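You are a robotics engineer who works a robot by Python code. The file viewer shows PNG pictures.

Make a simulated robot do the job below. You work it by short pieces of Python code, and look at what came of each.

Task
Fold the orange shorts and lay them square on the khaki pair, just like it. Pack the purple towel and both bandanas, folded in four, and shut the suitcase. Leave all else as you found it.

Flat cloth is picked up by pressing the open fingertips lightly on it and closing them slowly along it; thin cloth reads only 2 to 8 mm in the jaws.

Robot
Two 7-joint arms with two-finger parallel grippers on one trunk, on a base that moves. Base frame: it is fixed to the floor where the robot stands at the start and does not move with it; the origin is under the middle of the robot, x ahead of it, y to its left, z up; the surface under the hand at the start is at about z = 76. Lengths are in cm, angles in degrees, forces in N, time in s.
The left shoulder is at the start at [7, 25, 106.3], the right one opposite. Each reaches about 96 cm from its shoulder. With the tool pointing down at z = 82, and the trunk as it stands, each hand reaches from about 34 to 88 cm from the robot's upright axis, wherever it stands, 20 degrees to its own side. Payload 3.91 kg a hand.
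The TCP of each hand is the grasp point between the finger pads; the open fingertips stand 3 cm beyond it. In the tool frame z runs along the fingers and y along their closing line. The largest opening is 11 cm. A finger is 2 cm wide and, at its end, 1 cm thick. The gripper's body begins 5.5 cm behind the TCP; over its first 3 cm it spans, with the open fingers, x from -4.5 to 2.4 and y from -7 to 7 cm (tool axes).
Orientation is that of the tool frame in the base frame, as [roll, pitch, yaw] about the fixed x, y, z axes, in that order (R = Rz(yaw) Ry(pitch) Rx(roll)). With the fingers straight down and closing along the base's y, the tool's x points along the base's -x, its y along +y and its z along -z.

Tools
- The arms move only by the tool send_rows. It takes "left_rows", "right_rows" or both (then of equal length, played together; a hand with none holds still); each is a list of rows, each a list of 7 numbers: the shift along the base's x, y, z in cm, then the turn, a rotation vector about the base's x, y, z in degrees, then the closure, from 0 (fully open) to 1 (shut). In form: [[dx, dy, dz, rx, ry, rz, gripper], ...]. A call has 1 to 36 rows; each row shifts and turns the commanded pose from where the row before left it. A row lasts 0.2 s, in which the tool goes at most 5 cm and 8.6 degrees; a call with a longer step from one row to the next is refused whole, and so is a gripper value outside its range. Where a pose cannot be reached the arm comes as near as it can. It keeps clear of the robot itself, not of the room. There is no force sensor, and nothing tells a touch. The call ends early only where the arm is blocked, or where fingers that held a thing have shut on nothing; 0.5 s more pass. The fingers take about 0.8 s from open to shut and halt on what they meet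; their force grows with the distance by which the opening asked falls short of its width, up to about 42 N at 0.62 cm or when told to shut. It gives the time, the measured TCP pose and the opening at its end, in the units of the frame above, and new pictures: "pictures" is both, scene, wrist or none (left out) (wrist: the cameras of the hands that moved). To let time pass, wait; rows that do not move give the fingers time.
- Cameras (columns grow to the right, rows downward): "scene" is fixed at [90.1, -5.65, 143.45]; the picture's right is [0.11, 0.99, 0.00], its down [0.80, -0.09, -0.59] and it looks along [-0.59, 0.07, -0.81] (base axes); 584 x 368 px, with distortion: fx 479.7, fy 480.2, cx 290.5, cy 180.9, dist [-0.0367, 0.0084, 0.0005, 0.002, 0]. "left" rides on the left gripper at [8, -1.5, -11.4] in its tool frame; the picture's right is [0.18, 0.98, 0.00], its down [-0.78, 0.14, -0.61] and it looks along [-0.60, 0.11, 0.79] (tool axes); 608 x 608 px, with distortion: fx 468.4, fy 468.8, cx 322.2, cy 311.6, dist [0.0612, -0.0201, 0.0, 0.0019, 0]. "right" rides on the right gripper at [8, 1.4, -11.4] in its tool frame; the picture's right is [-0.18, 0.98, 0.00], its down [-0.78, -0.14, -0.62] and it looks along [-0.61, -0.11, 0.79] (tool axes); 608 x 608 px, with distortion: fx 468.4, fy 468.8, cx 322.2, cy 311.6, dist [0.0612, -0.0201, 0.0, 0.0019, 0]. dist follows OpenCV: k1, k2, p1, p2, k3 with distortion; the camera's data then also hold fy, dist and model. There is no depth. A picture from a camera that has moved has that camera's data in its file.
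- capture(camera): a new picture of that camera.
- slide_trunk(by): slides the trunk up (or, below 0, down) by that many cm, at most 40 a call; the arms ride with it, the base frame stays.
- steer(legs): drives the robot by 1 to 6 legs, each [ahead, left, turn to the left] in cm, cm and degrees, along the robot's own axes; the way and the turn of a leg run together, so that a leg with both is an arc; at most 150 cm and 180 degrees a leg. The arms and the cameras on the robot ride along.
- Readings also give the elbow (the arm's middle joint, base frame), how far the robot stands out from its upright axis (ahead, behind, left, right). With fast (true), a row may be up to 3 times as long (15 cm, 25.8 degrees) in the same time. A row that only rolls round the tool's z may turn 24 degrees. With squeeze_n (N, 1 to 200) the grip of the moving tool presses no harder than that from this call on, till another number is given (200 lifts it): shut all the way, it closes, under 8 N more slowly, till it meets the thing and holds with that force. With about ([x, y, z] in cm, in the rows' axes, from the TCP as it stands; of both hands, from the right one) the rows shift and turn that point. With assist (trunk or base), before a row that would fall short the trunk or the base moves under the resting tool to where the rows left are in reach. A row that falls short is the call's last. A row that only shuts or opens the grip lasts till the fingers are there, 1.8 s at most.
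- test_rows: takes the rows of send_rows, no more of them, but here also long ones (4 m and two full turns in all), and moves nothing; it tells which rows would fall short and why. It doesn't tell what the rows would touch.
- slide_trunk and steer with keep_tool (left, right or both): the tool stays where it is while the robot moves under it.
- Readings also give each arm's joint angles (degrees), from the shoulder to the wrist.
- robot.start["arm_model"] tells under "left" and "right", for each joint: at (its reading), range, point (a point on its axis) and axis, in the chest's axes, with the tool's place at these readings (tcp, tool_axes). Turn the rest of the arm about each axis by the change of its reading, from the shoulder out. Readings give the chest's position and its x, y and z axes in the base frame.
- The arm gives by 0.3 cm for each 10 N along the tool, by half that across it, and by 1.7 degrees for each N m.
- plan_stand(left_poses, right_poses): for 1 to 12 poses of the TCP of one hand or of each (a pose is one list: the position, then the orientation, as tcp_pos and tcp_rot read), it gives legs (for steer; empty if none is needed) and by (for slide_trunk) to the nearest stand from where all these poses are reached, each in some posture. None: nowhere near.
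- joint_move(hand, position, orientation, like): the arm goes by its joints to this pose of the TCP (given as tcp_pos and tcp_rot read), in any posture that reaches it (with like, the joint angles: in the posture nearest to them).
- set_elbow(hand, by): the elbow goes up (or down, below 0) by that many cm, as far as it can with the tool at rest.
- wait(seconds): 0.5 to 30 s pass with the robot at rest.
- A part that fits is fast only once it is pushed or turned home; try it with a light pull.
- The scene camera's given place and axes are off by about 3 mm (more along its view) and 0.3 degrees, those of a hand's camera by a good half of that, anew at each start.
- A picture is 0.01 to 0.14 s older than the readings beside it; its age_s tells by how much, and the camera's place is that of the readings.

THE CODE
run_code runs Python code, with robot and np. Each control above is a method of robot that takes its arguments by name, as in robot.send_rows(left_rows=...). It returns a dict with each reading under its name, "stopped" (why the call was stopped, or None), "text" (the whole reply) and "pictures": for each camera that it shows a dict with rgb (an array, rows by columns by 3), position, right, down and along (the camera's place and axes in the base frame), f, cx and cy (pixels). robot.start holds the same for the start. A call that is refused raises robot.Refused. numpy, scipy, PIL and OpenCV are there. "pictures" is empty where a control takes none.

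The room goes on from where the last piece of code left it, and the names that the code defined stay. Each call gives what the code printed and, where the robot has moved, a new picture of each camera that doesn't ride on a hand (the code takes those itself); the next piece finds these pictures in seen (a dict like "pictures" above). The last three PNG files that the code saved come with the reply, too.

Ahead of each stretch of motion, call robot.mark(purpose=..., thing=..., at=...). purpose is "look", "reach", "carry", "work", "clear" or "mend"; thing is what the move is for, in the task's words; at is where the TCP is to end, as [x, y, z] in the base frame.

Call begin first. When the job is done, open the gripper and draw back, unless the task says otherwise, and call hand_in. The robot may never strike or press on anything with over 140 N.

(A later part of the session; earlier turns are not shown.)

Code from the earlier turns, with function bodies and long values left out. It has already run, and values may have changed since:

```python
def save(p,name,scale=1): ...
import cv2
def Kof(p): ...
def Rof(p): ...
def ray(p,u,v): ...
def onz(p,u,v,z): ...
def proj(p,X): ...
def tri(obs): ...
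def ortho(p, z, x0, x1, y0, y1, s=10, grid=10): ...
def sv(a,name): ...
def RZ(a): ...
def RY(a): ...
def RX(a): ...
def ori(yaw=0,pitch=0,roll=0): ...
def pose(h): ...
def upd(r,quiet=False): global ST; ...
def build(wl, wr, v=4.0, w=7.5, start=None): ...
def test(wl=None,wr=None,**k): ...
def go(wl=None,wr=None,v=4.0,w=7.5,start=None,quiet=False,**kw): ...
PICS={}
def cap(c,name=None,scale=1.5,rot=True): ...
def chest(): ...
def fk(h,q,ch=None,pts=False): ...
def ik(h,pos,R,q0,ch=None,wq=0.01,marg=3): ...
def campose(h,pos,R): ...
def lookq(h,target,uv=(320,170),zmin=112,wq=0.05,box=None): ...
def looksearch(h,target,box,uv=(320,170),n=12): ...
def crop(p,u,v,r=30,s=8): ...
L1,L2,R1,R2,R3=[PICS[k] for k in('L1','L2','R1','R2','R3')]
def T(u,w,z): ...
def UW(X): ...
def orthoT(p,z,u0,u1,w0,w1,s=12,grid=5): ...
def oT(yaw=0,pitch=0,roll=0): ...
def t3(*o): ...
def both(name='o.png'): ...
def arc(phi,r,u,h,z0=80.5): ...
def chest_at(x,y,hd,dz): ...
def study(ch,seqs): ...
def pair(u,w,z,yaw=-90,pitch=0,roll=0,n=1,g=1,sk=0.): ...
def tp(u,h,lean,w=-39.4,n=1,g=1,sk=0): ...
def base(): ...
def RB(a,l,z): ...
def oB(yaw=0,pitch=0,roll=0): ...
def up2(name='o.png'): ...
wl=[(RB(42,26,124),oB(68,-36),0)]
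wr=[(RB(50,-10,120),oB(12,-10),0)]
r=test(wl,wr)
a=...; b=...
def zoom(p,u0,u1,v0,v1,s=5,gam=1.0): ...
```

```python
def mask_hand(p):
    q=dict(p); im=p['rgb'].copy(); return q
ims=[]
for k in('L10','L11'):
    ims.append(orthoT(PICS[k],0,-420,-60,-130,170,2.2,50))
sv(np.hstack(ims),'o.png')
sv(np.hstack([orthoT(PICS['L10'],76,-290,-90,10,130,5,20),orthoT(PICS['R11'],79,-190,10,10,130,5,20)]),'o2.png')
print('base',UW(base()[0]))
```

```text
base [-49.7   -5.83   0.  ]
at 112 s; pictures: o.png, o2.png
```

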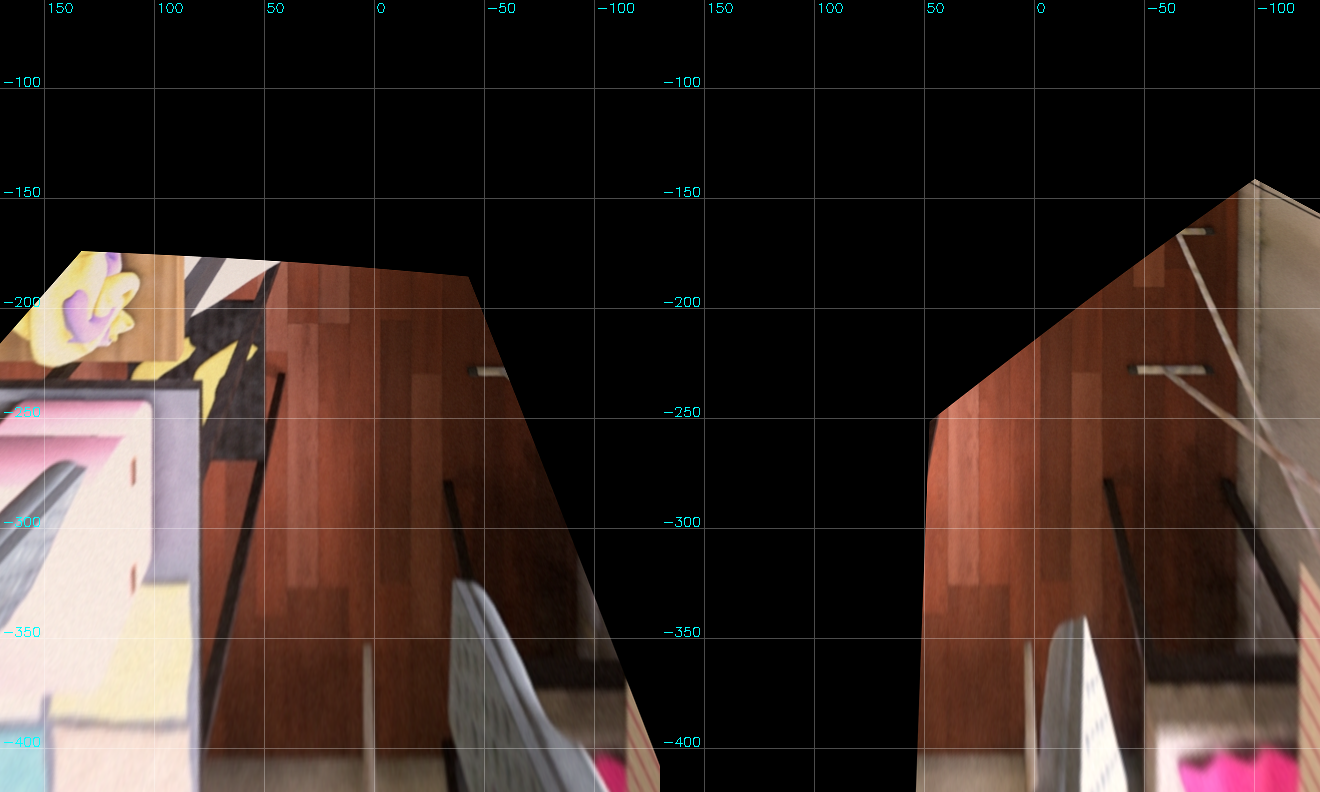

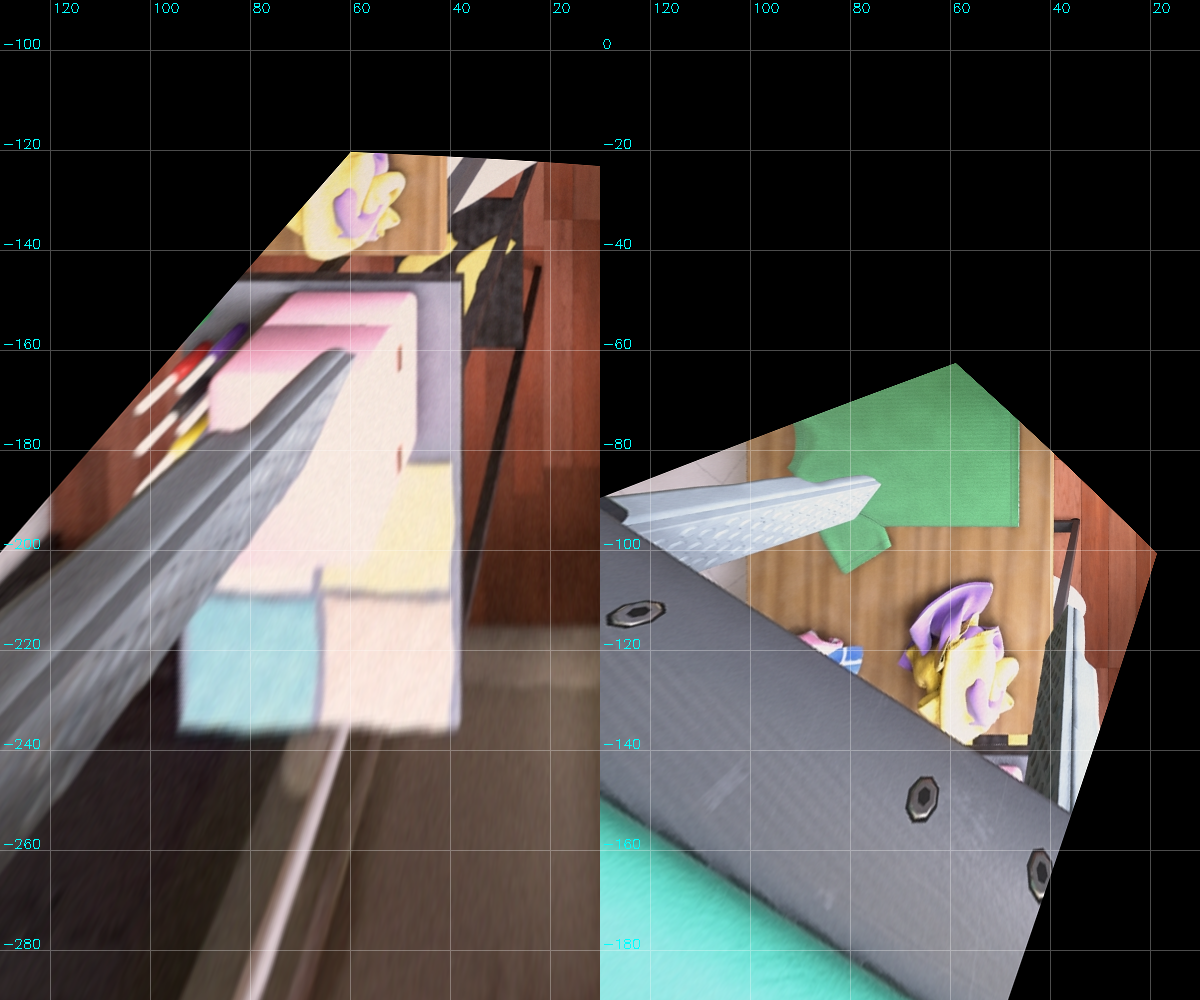

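```python
wl=[(RB(44,20,124),oB(12,-34),0)]; wr=[(RB(44,-22,122),oB(-62,-14),0)]
r=test(wl,wr)
if 'short' not in r['text']:
    robot.mark(purpose='look',thing='purple towel and bandanas',at=list(map(float,T(-200,20,122).round(1))))
    go(wl,wr,v=4.5,w=8.3)
    r=upd(robot.steer(legs=[[0,0,42.5],[100,0,0]])); print(r['robot x, y, heading'],UW(base()[0]))
    a,b=up2(); PICS['L12']=a; PICS['R12']=b
```

```text
10 rows: every row is in reach
t 115.3 stopped None
  left [-35.49, 24.7, 124.03] [-180.0, 33.8, -42.9] gap 10.86 J [139.9, 48.5, -106.0, 135.6, 94.7, -86.5, 95.4] elb [-52.7, -9.9, 142.48]
  right [-1.04, 48.69, 122.03] [-179.5, 14.1, -116.9] gap 11.01 J [138.0, 45.5, -112.0, 123.7, -65.7, 94.7, -48.1] elb [33.1, 52.21, 142.68]
t 122.9 stopped None
  left [-138.08, 13.21, 124.02] [-180.0, 33.7, -0.8] gap 10.86 J [140.0, 48.5, -105.9, 135.7, 94.8, -86.6, 95.5] elb [-127.59, -24.0, 142.5]
  right [-128.62, 54.09, 122.0] [-179.5, 14.1, -74.8] gap 11.01 J [138.0, 45.5, -111.9, 123.7, -65.6, 94.7, -48.0] elb [-105.61, 79.61, 142.71]
[-90.77, 22.28, 166.8] [-148.96   -1.69    0.  ]
at 123 s; pictures: scene, o.png
```

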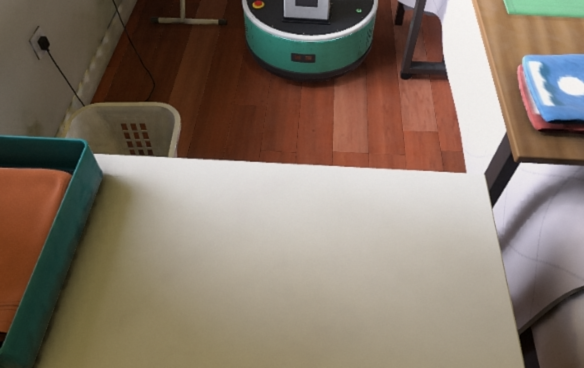

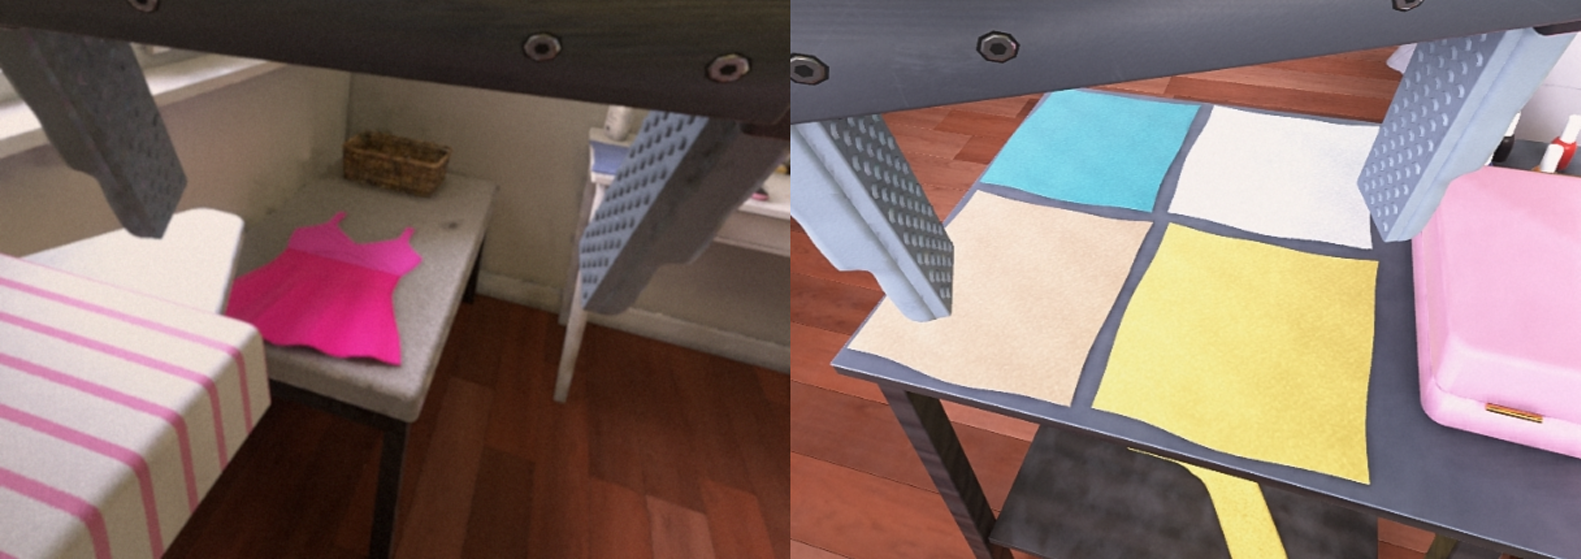

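```python
wl=[(RB(52,16,126),oB(-12,-42),0)]; wr=[(RB(50,-22,126),oB(-58,-44),0)]
r=test(wl,wr)
if 'short' not in r['text']:
    robot.mark(purpose='look',thing='purple towel and bandanas',at=list(map(float,wl[0][0].round(1))))
    go(wl,wr,v=4.5,w=8.3)
    a,b=up2(); PICS['L13']=a; PICS['R13']=b
    sv(zoom(a,100,480,120,360,3.6,0.9),'o2.png')
```

```text
5 rows: every row is in reach
t 124.9 stopped None
  left [-145.07, 18.62, 125.94] [-180.0, 41.9, -25.0] gap 10.86 J [133.0, 49.0, -104.4, 127.4, 84.2, -71.1, 69.6] elb [-129.9, -23.69, 139.91]
  right [-134.38, 55.15, 125.96] [179.8, 43.9, -71.4] gap 11.01 J [141.4, 31.7, -117.4, 119.4, -83.8, 103.9, -49.8] elb [-109.51, 72.6, 148.19]
at 125 s; pictures: scene, o.png, o2.png
```

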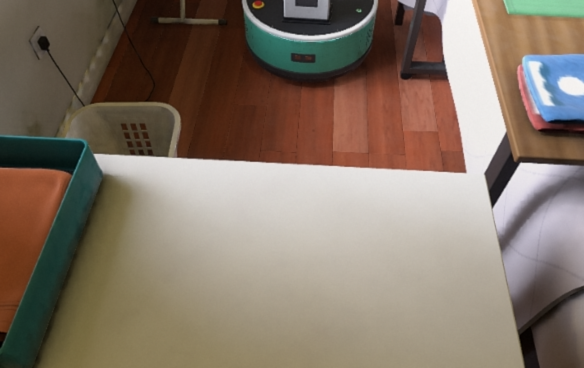

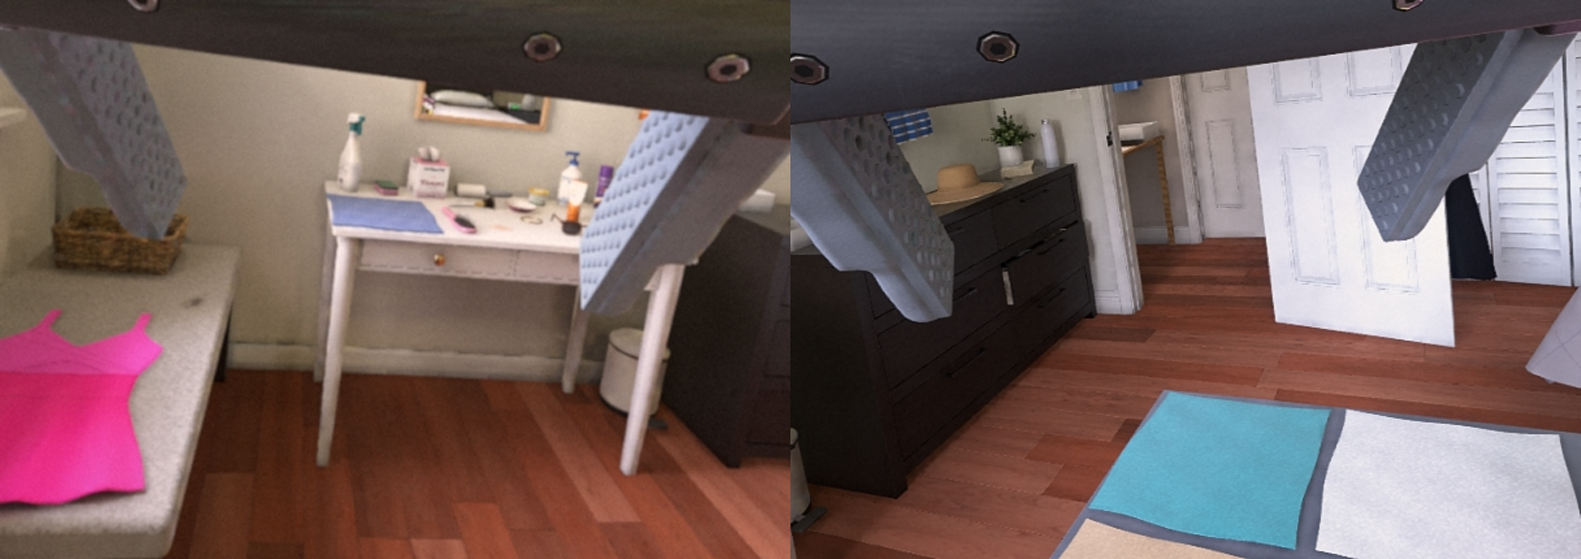

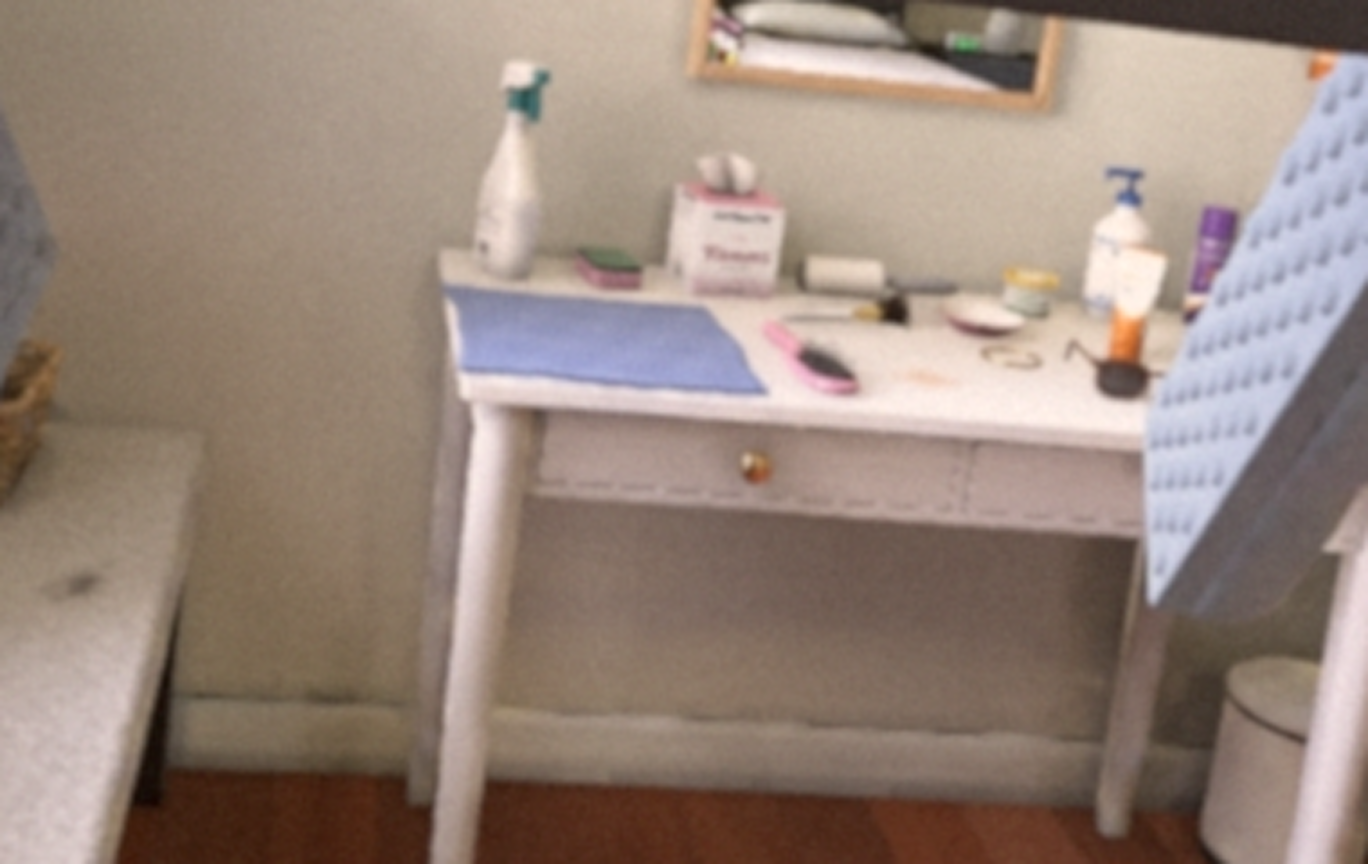

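```python
robot.mark(purpose='look',thing='purple towel and bandanas',at=[-45,45,126])
r=upd(robot.steer(legs=[[0,0,-105]])); print(r['robot x, y, heading'],UW(base()[0]))
a,b=up2(); PICS['L14']=a; PICS['R14']=b
sv(zoom(b,100,608,0,380,2.8,0.9),'o2.png')
```

```text
t 136.9 stopped None
  left [-78.82, 75.64, 126.01] [180.0, 41.9, -131.9] gap 10.86 J [133.0, 48.9, -104.4, 127.4, 84.3, -71.1, 69.6] elb [-123.7, 73.39, 139.97]
  right [-46.96, 54.83, 125.98] [179.8, 43.9, -178.3] gap 11.01 J [141.4, 31.7, -117.4, 119.4, -83.8, 103.9, -49.8] elb [-37.51, 25.9, 148.1]
[-91.08, 22.5, 60.0] [-149.3    -1.53    0.  ]
at 137 s; pictures: scene, o.png, o2.png
```

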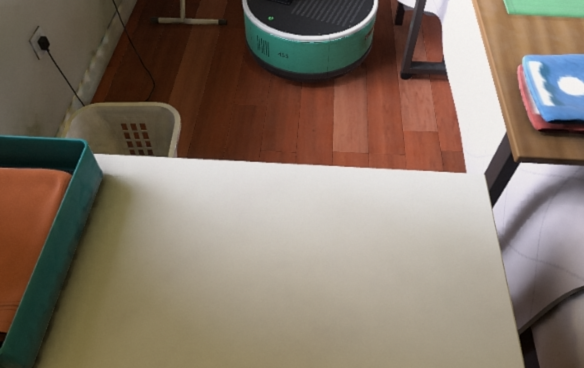

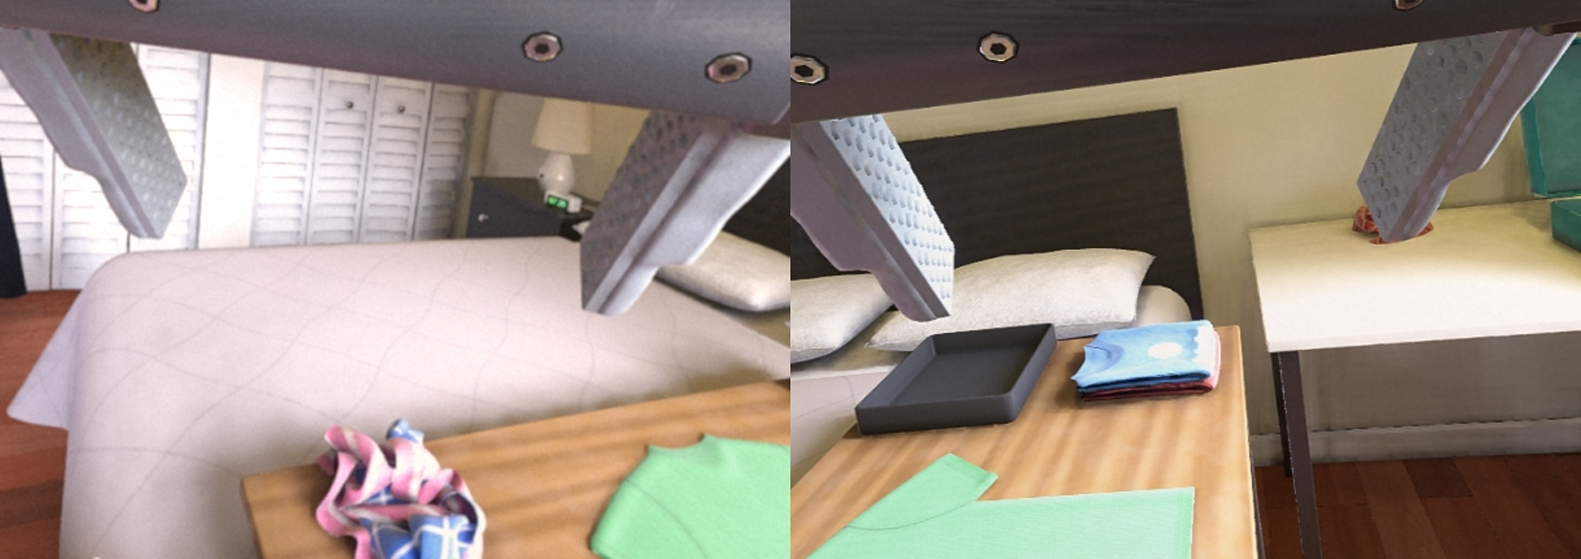

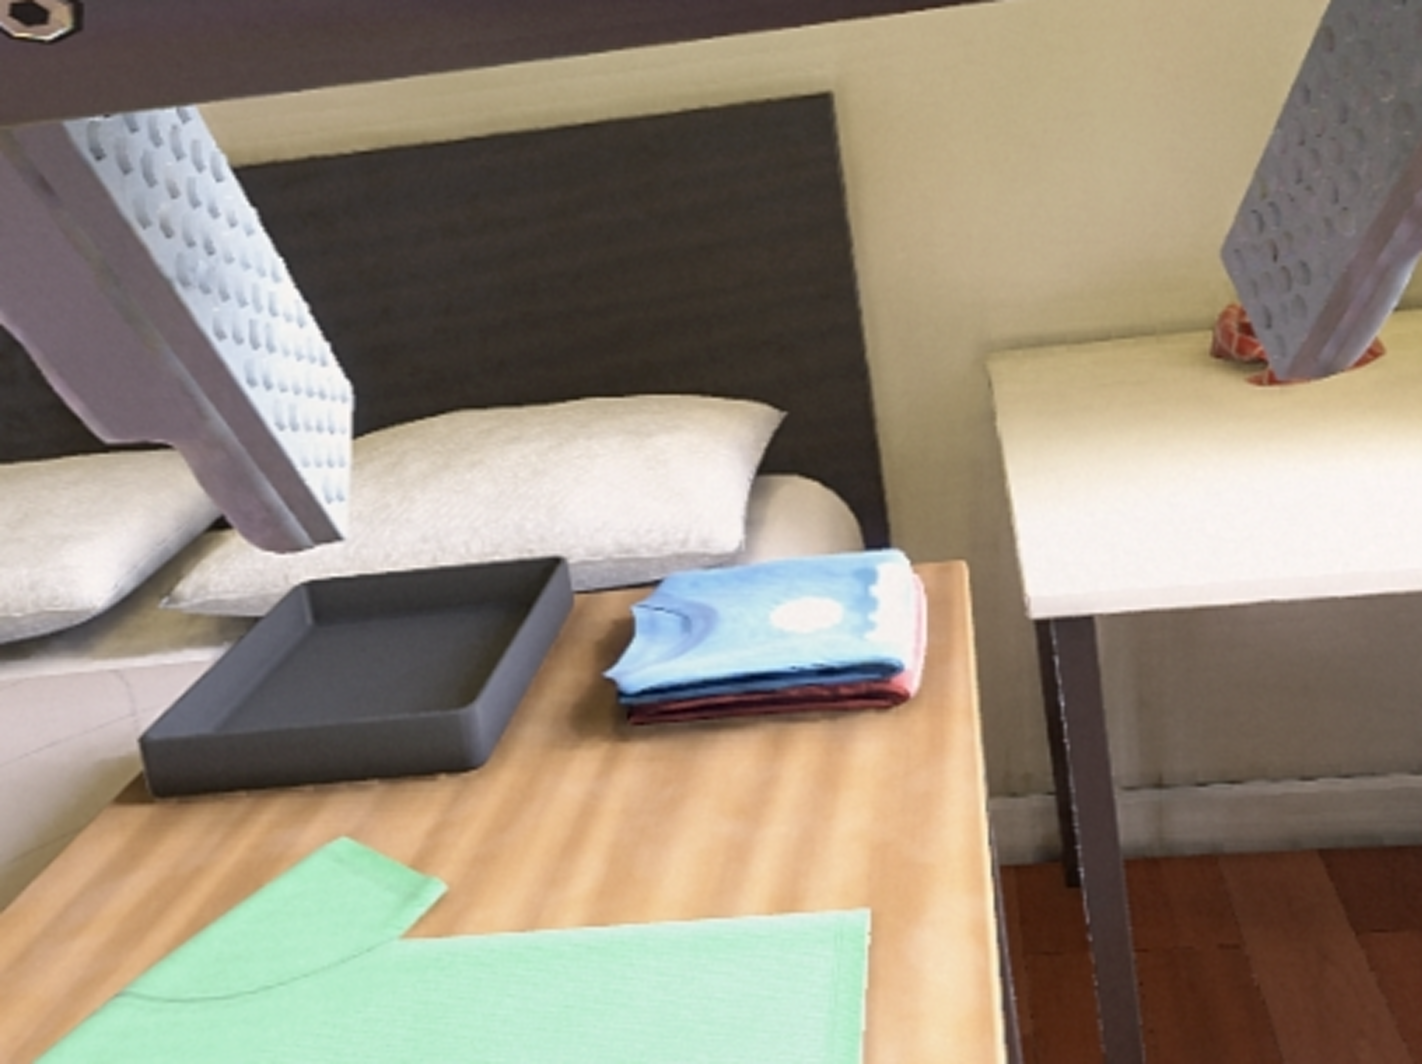

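```python
r=upd(robot.steer(legs=[[0,0,-71]])); print(r['robot x, y, heading'],UW(base()[0]))
a,b=up2(); PICS['L15']=a; PICS['R15']=b
sv(zoom(a,60,560,0,380,2.8,0.8),'o2.png')
```

```text
t 146.4 stopped None
  left [-36.63, 27.72, 125.99] [180.0, 41.9, 156.2] gap 10.86 J [133.0, 49.0, -104.4, 127.4, 84.3, -71.1, 69.6] elb [-52.68, 69.71, 140.0]
  right [-46.5, -9.04, 125.96] [179.8, 43.9, 109.8] gap 11.01 J [141.4, 31.7, -117.4, 119.4, -83.8, 103.9, -49.8] elb [-71.0, -27.0, 148.1]
[-90.99, 22.7, -11.9] [-149.25   -1.32    0.  ]
at 146 s; pictures: scene, o.png, o2.png
```

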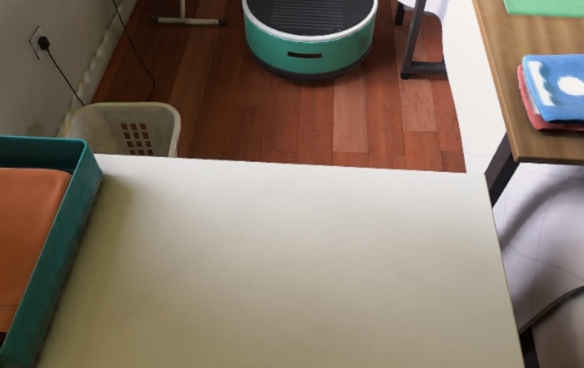

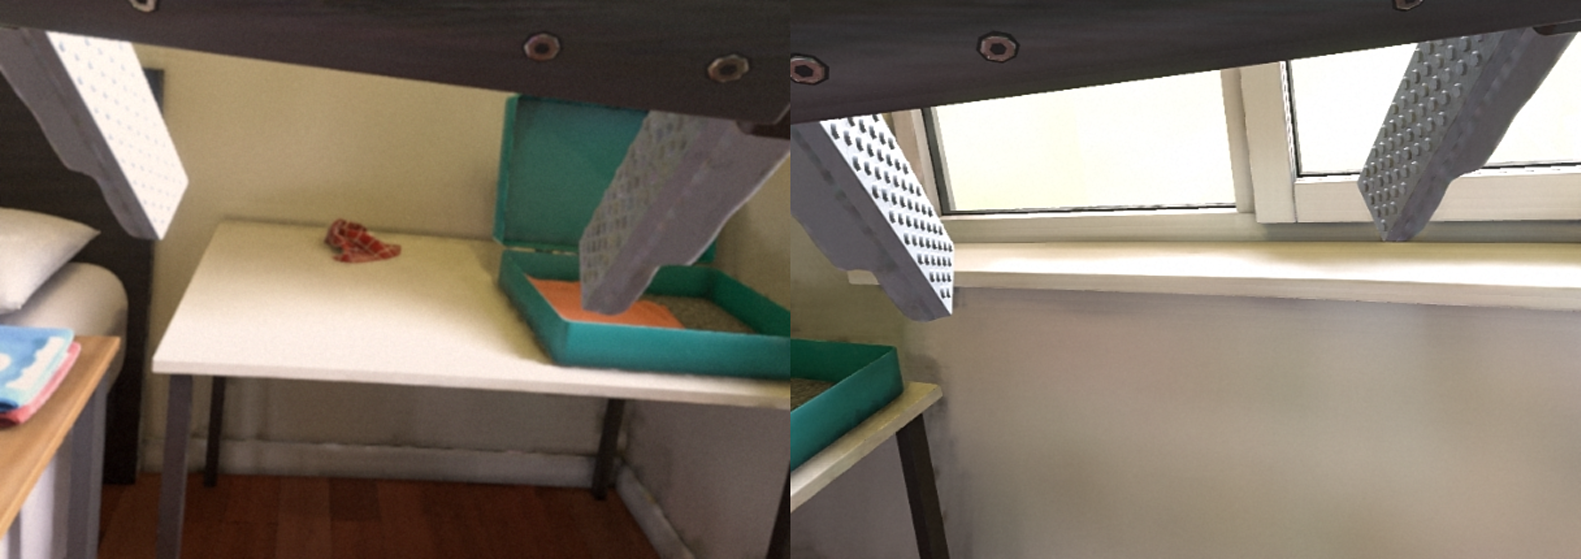

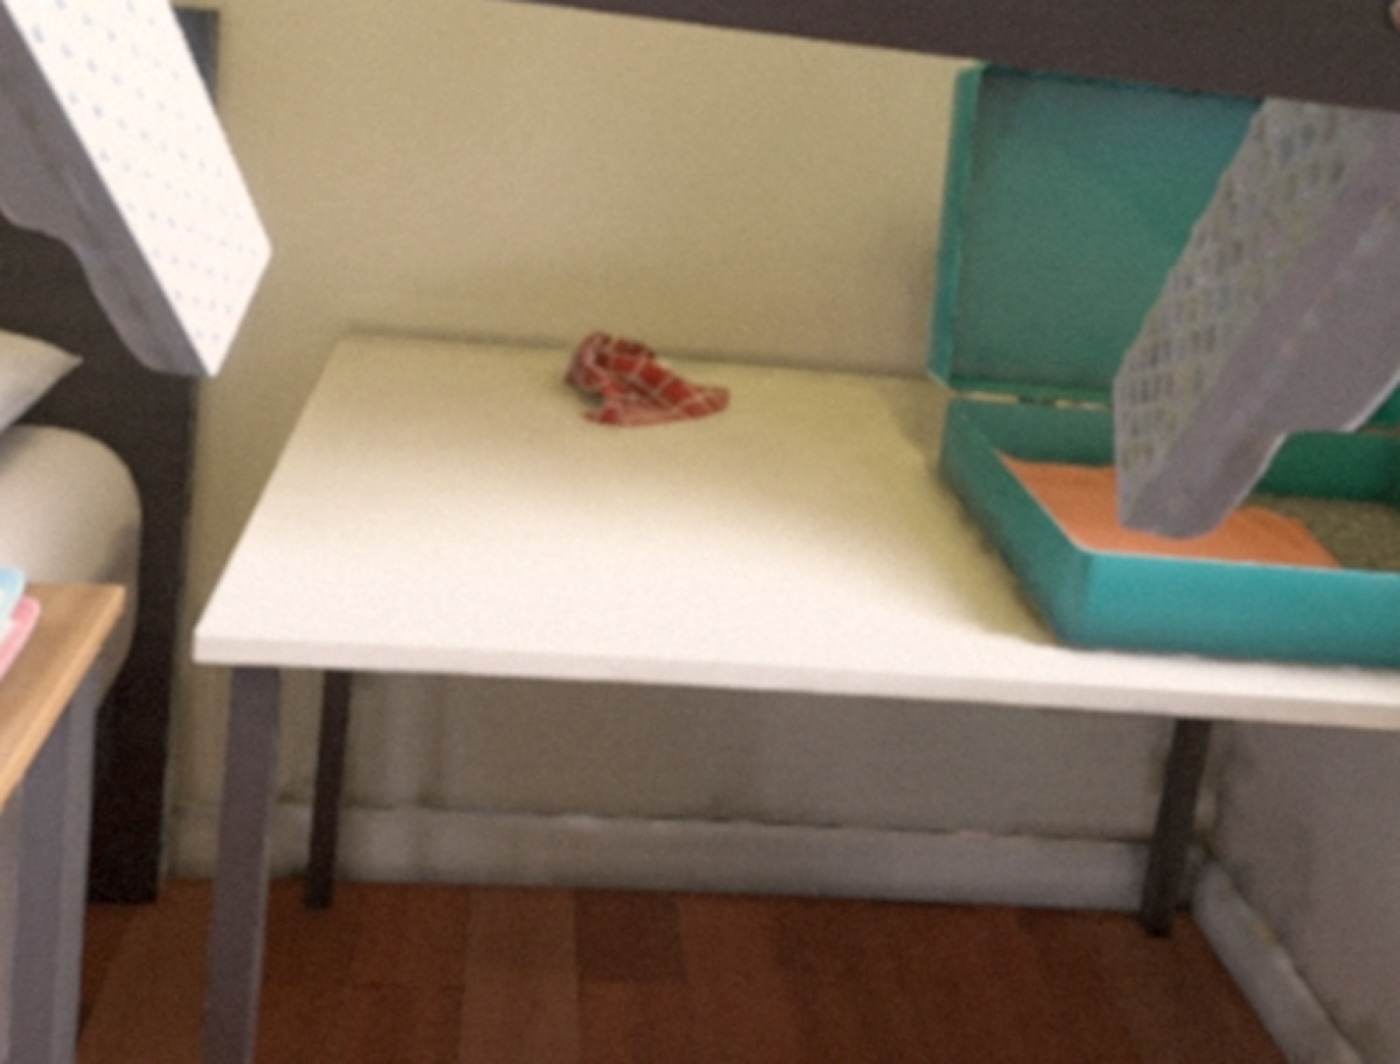

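```python
robot.mark(purpose='look',thing='purple towel and bandanas behind the suitcase lid',at=list(map(float,T(33,-6,112).round(1))))
r=upd(robot.steer(legs=[[98.5,-2,0]])); print(r['robot x, y, heading'],UW(base()[0]))
wl=[(T(33,-6,112),oT(-68,-25),0)]; wr=[(T(-5,-30,116),oT(-20,-10),0)]
r=test(wl,None)
if 'short' not in r['text']:
    go(wl,None,v=4.5,w=8.3)
    a=cap('left'); PICS['L16']=a; sv(zoom(a,0,608,0,420,2.2,0.8),'o.png')
```

```text
t 152.3 stopped None
  left [57.54, 4.38, 126.04] [-180.0, 42.0, 155.3] gap 10.86 J [133.1, 49.0, -104.3, 127.5, 84.3, -71.1, 69.7] elb [42.21, 46.59, 140.01]
  right [47.11, -32.21, 126.02] [179.7, 43.9, 108.9] gap 11.01 J [141.4, 31.7, -117.4, 119.4, -83.8, 103.9, -49.8] elb [22.39, -49.8, 148.21]
[3.45, 0.03, -12.4] [-52.26  -6.4    0.  ]
10 rows: every row is in reach
t 155.6 stopped None
  left [87.35, -15.16, 112.06] [179.9, 25.2, 101.3] gap 10.86 J [97.1, 0.9, -93.9, 24.1, 113.5, -76.2, -44.2] elb [54.2, 12.91, 126.18]
  right [47.19, -32.33, 125.96] [179.8, 43.9, 108.9] gap 11.01 J [141.5, 31.8, -117.3, 119.6, -83.7, 104.0, -49.6] elb [22.29, -49.81, 148.19]
at 156 s; pictures: scene, o.png
```

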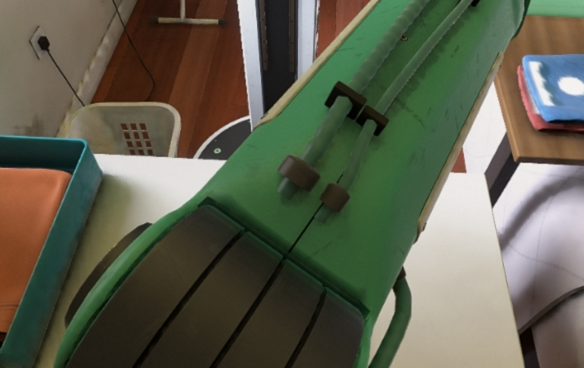

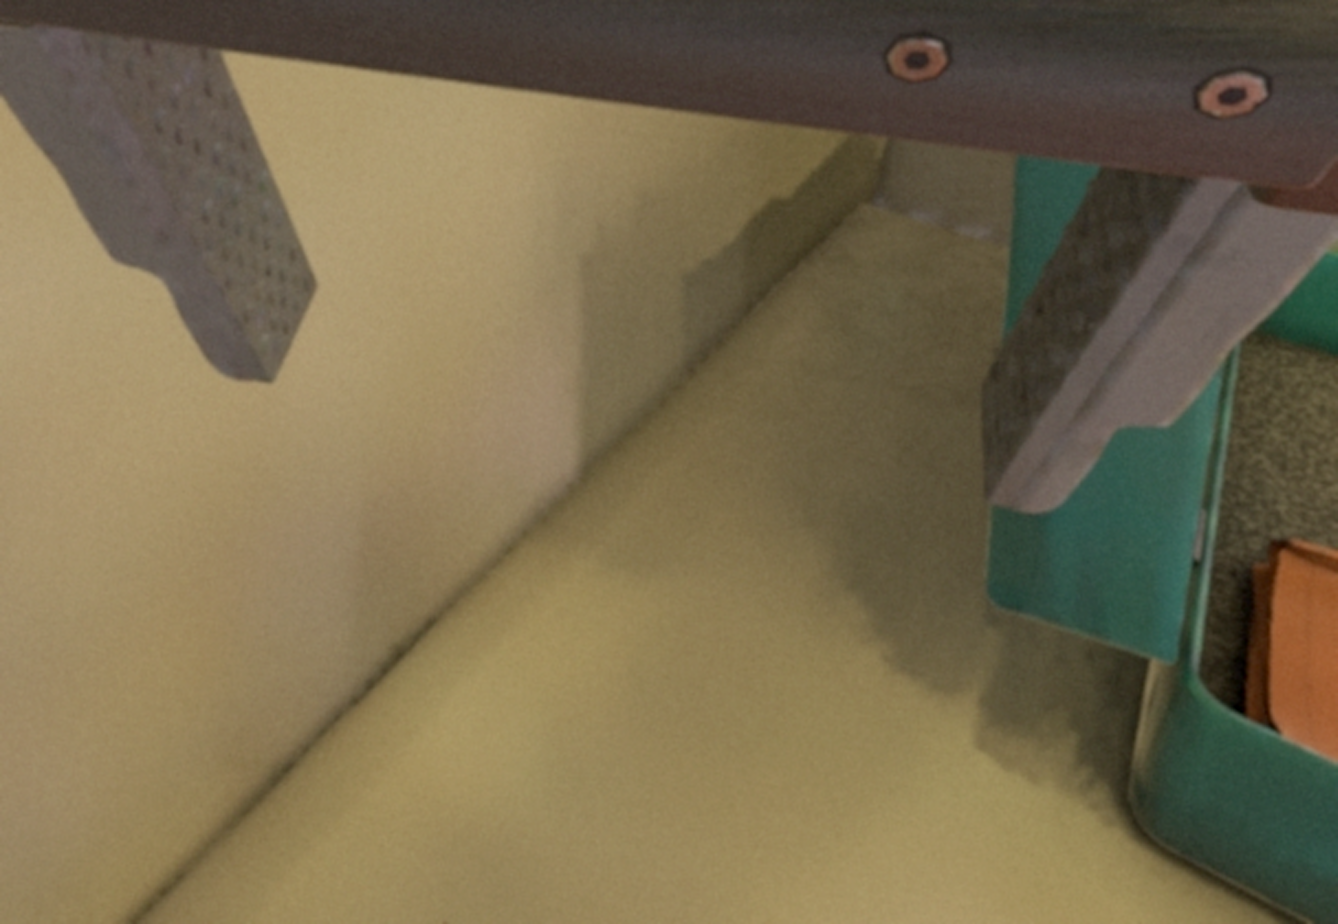

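```python
sv(zoom(PICS['R13'],230,608,150,400,3.8,0.7),'o.png')
sv(zoom(PICS['L11'],160,608,150,400,3.2,0.9),'o2.png')
sv(np.hstack([zoom(PICS['L14'],200,400,0,130,4,1.2),zoom(PICS['L14'],100,280,220,350,4,1.0)]),'o3.png')
```

```text
at 156 s; pictures: o.png, o2.png, o3.png
```

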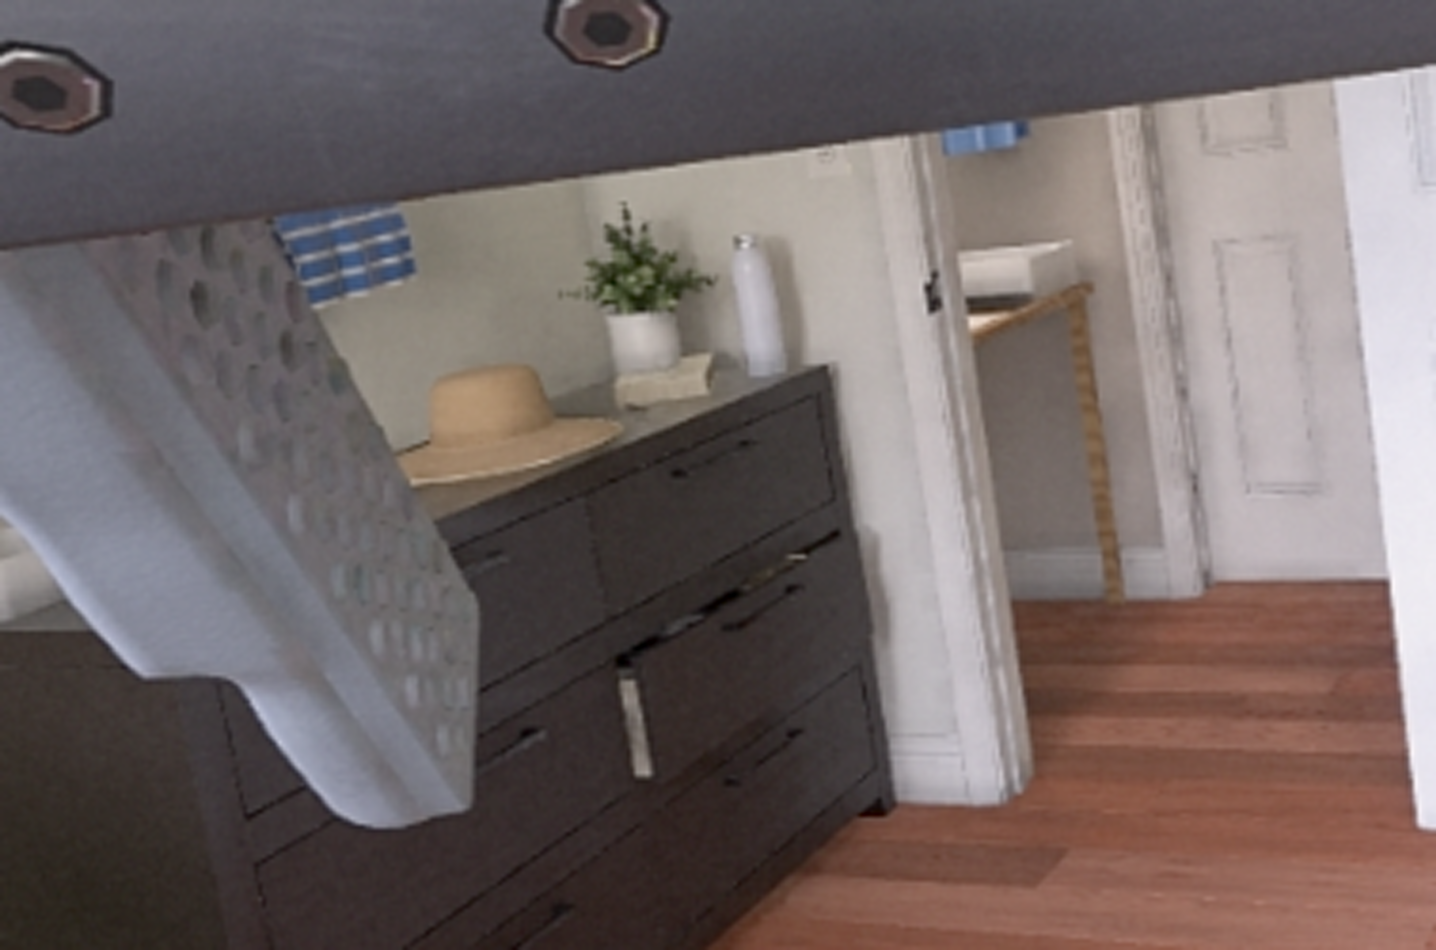

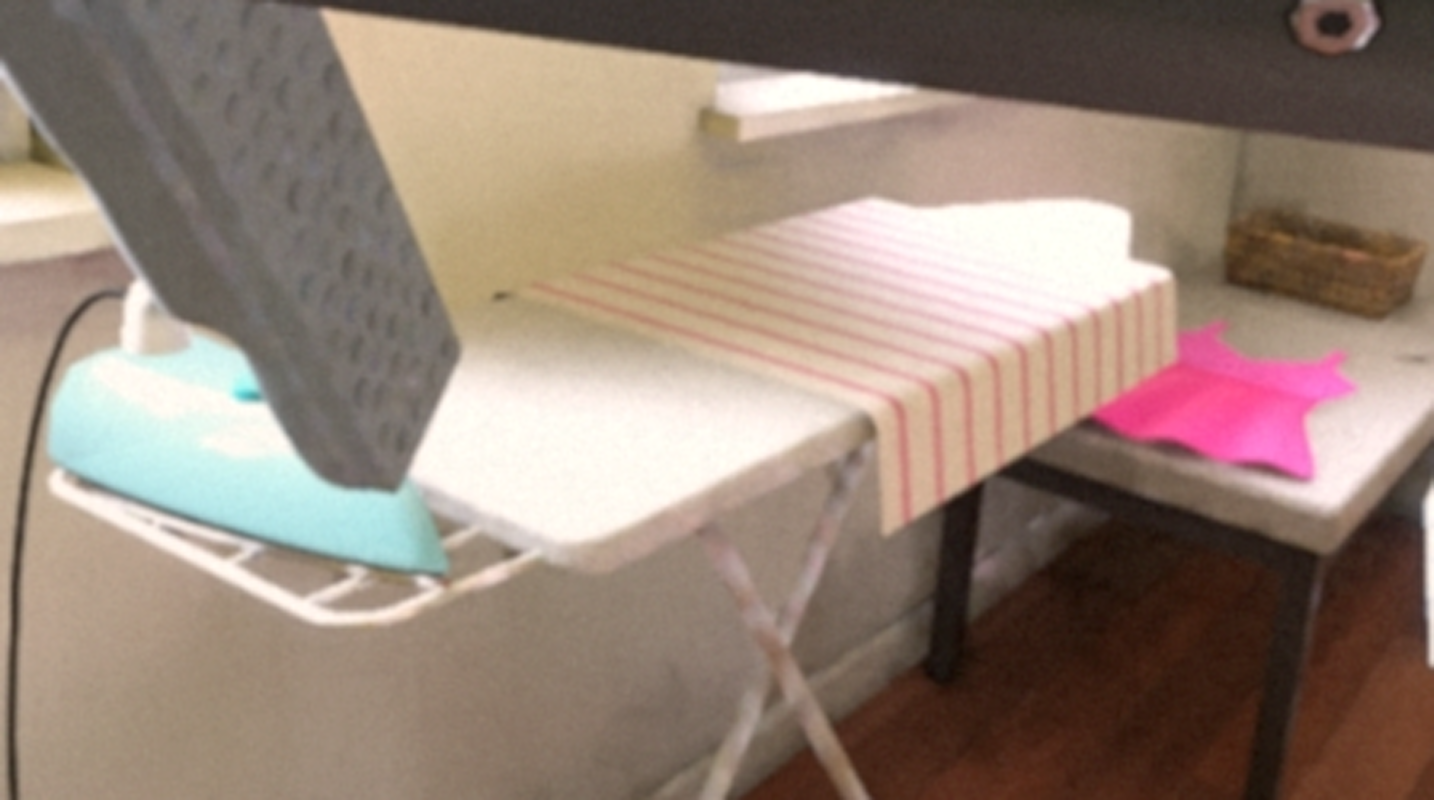

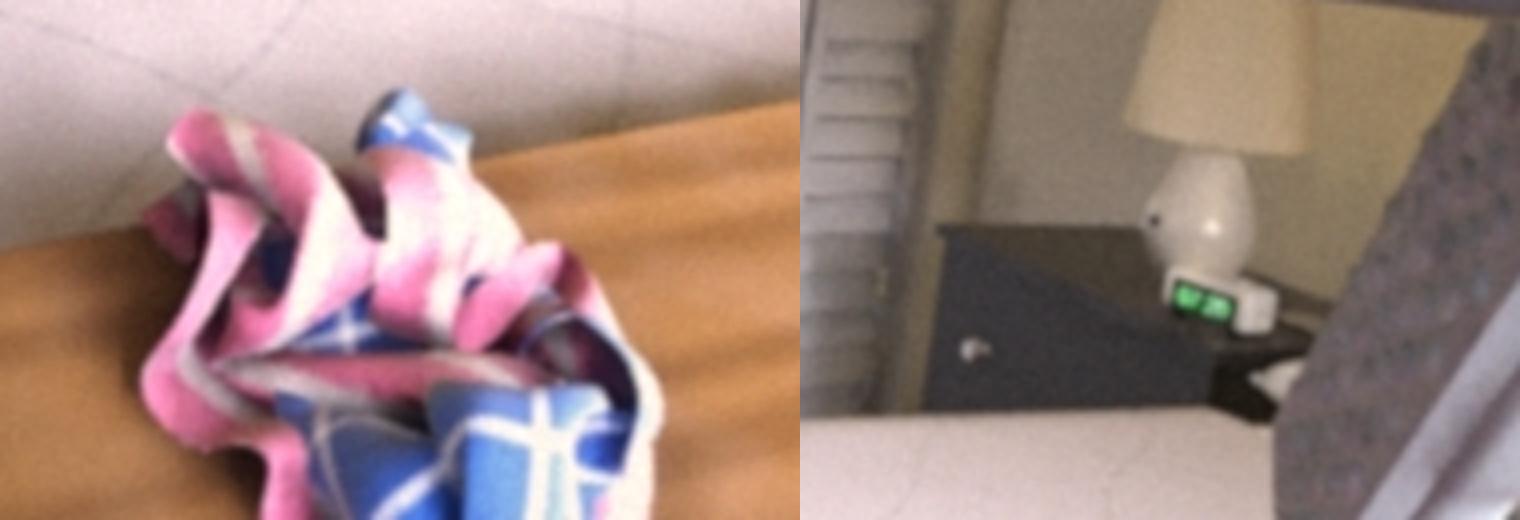

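```python
wl1=[([48.18,9.89,123.84],ori(-8.1,-26.6),0)]
wl2=[(T(-12,18,130),oT(12,-78),0)]; wr2=[(T(-12,-30,132),oT(-22,-78),0)]
r=test(wl1+wl2,[None]+wr2)
if 'short' not in r['text']:
    robot.mark(purpose='look',thing='purple towel and bandanas',at=list(map(float,wl2[0][0].round(1))))
    go(wl1,None,v=4.8,w=8.4); a=cap('left'); PICS['L17']=a
    sv(np.hstack([zoom(L2,105,265,85,225,4.5,0.85),zoom(a,105,265,85,225,4.5,0.85)]),'o2.png')
    go(wl2,wr2,v=4.8,w=8.4); a,b=up2()
```

```text
19 rows: left hand would fall short: row 15, 16, 17, 18, 19 (row 15: joint 4 at its end (1 is at the shoulder); short by 0.6 cm and 3.0 degrees; the last pose is in reach with the trunk moved by -15.0 cm; with assist the robot looks for a place from which the rows are in reach)
right hand would fall short: row 18, 19 (row 18: joint 4 at its end (1 is at the shoulder); short by 0.8 cm and 4.0 degrees; the last pose is in reach with the trunk moved by -10.0 cm; with assist the robot looks for a place from which the rows are in reach)
at 156 s; pictures: scene
```

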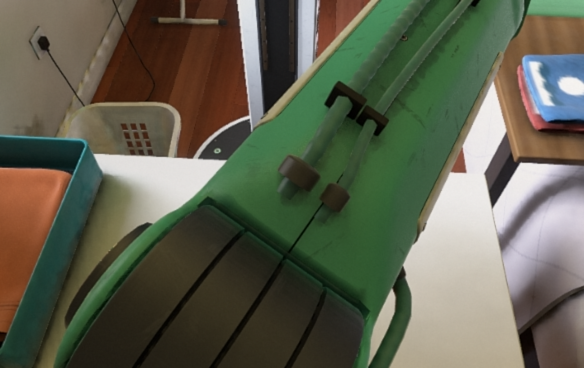

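```python
wl2=[(T(-2,16,134),oT(12,-75),0)]; wr2=[(T(-3,-30,134),oT(-22,-75),0)]
r=test(wl1+wl2,[None]+wr2)
if 'short' not in r['text']:
    robot.mark(purpose='look',thing='purple towel and bandanas',at=list(map(float,wl2[0][0].round(1))))
    go(wl1,None,v=4.8,w=8.4); a=cap('left'); PICS['L17']=a
    sv(np.hstack([zoom(L2,105,265,85,225,4.5,0.85),zoom(a,105,265,85,225,4.5,0.85)]),'o2.png')
    go(wl2,wr2,v=4.8,w=8.4); a,b=up2()
```

```text
19 rows: every row is in reach
t 158.9 stopped None
  left [48.03, 9.83, 123.91] [179.8, 26.4, 171.8] gap 10.86 J [142.2, 50.3, -106.1, 135.7, 104.0, -83.6, 86.0] elb [38.8, 48.11, 142.41]
  right [47.24, -32.27, 125.92] [179.8, 43.9, 108.9] gap 11.01 J [141.4, 31.7, -117.4, 119.3, -83.9, 103.8, -49.8] elb [22.49, -49.8, 148.21]
t 161.3 stopped None
  left [57.08, 12.9, 133.91] [-178.7, 74.8, -177.4] gap 10.86 J [146.5, 52.2, -112.7, 139.6, 54.7, -89.5, 98.2] elb [37.1, 49.4, 142.72]
  right [47.49, -32.09, 134.12] [-179.8, 75.1, 147.8] gap 11.01 J [151.7, 41.2, -119.0, 136.5, -120.6, 91.5, -72.2] elb [14.51, -53.69, 148.5]
at 161 s; pictures: scene, o2.png, o.png
```

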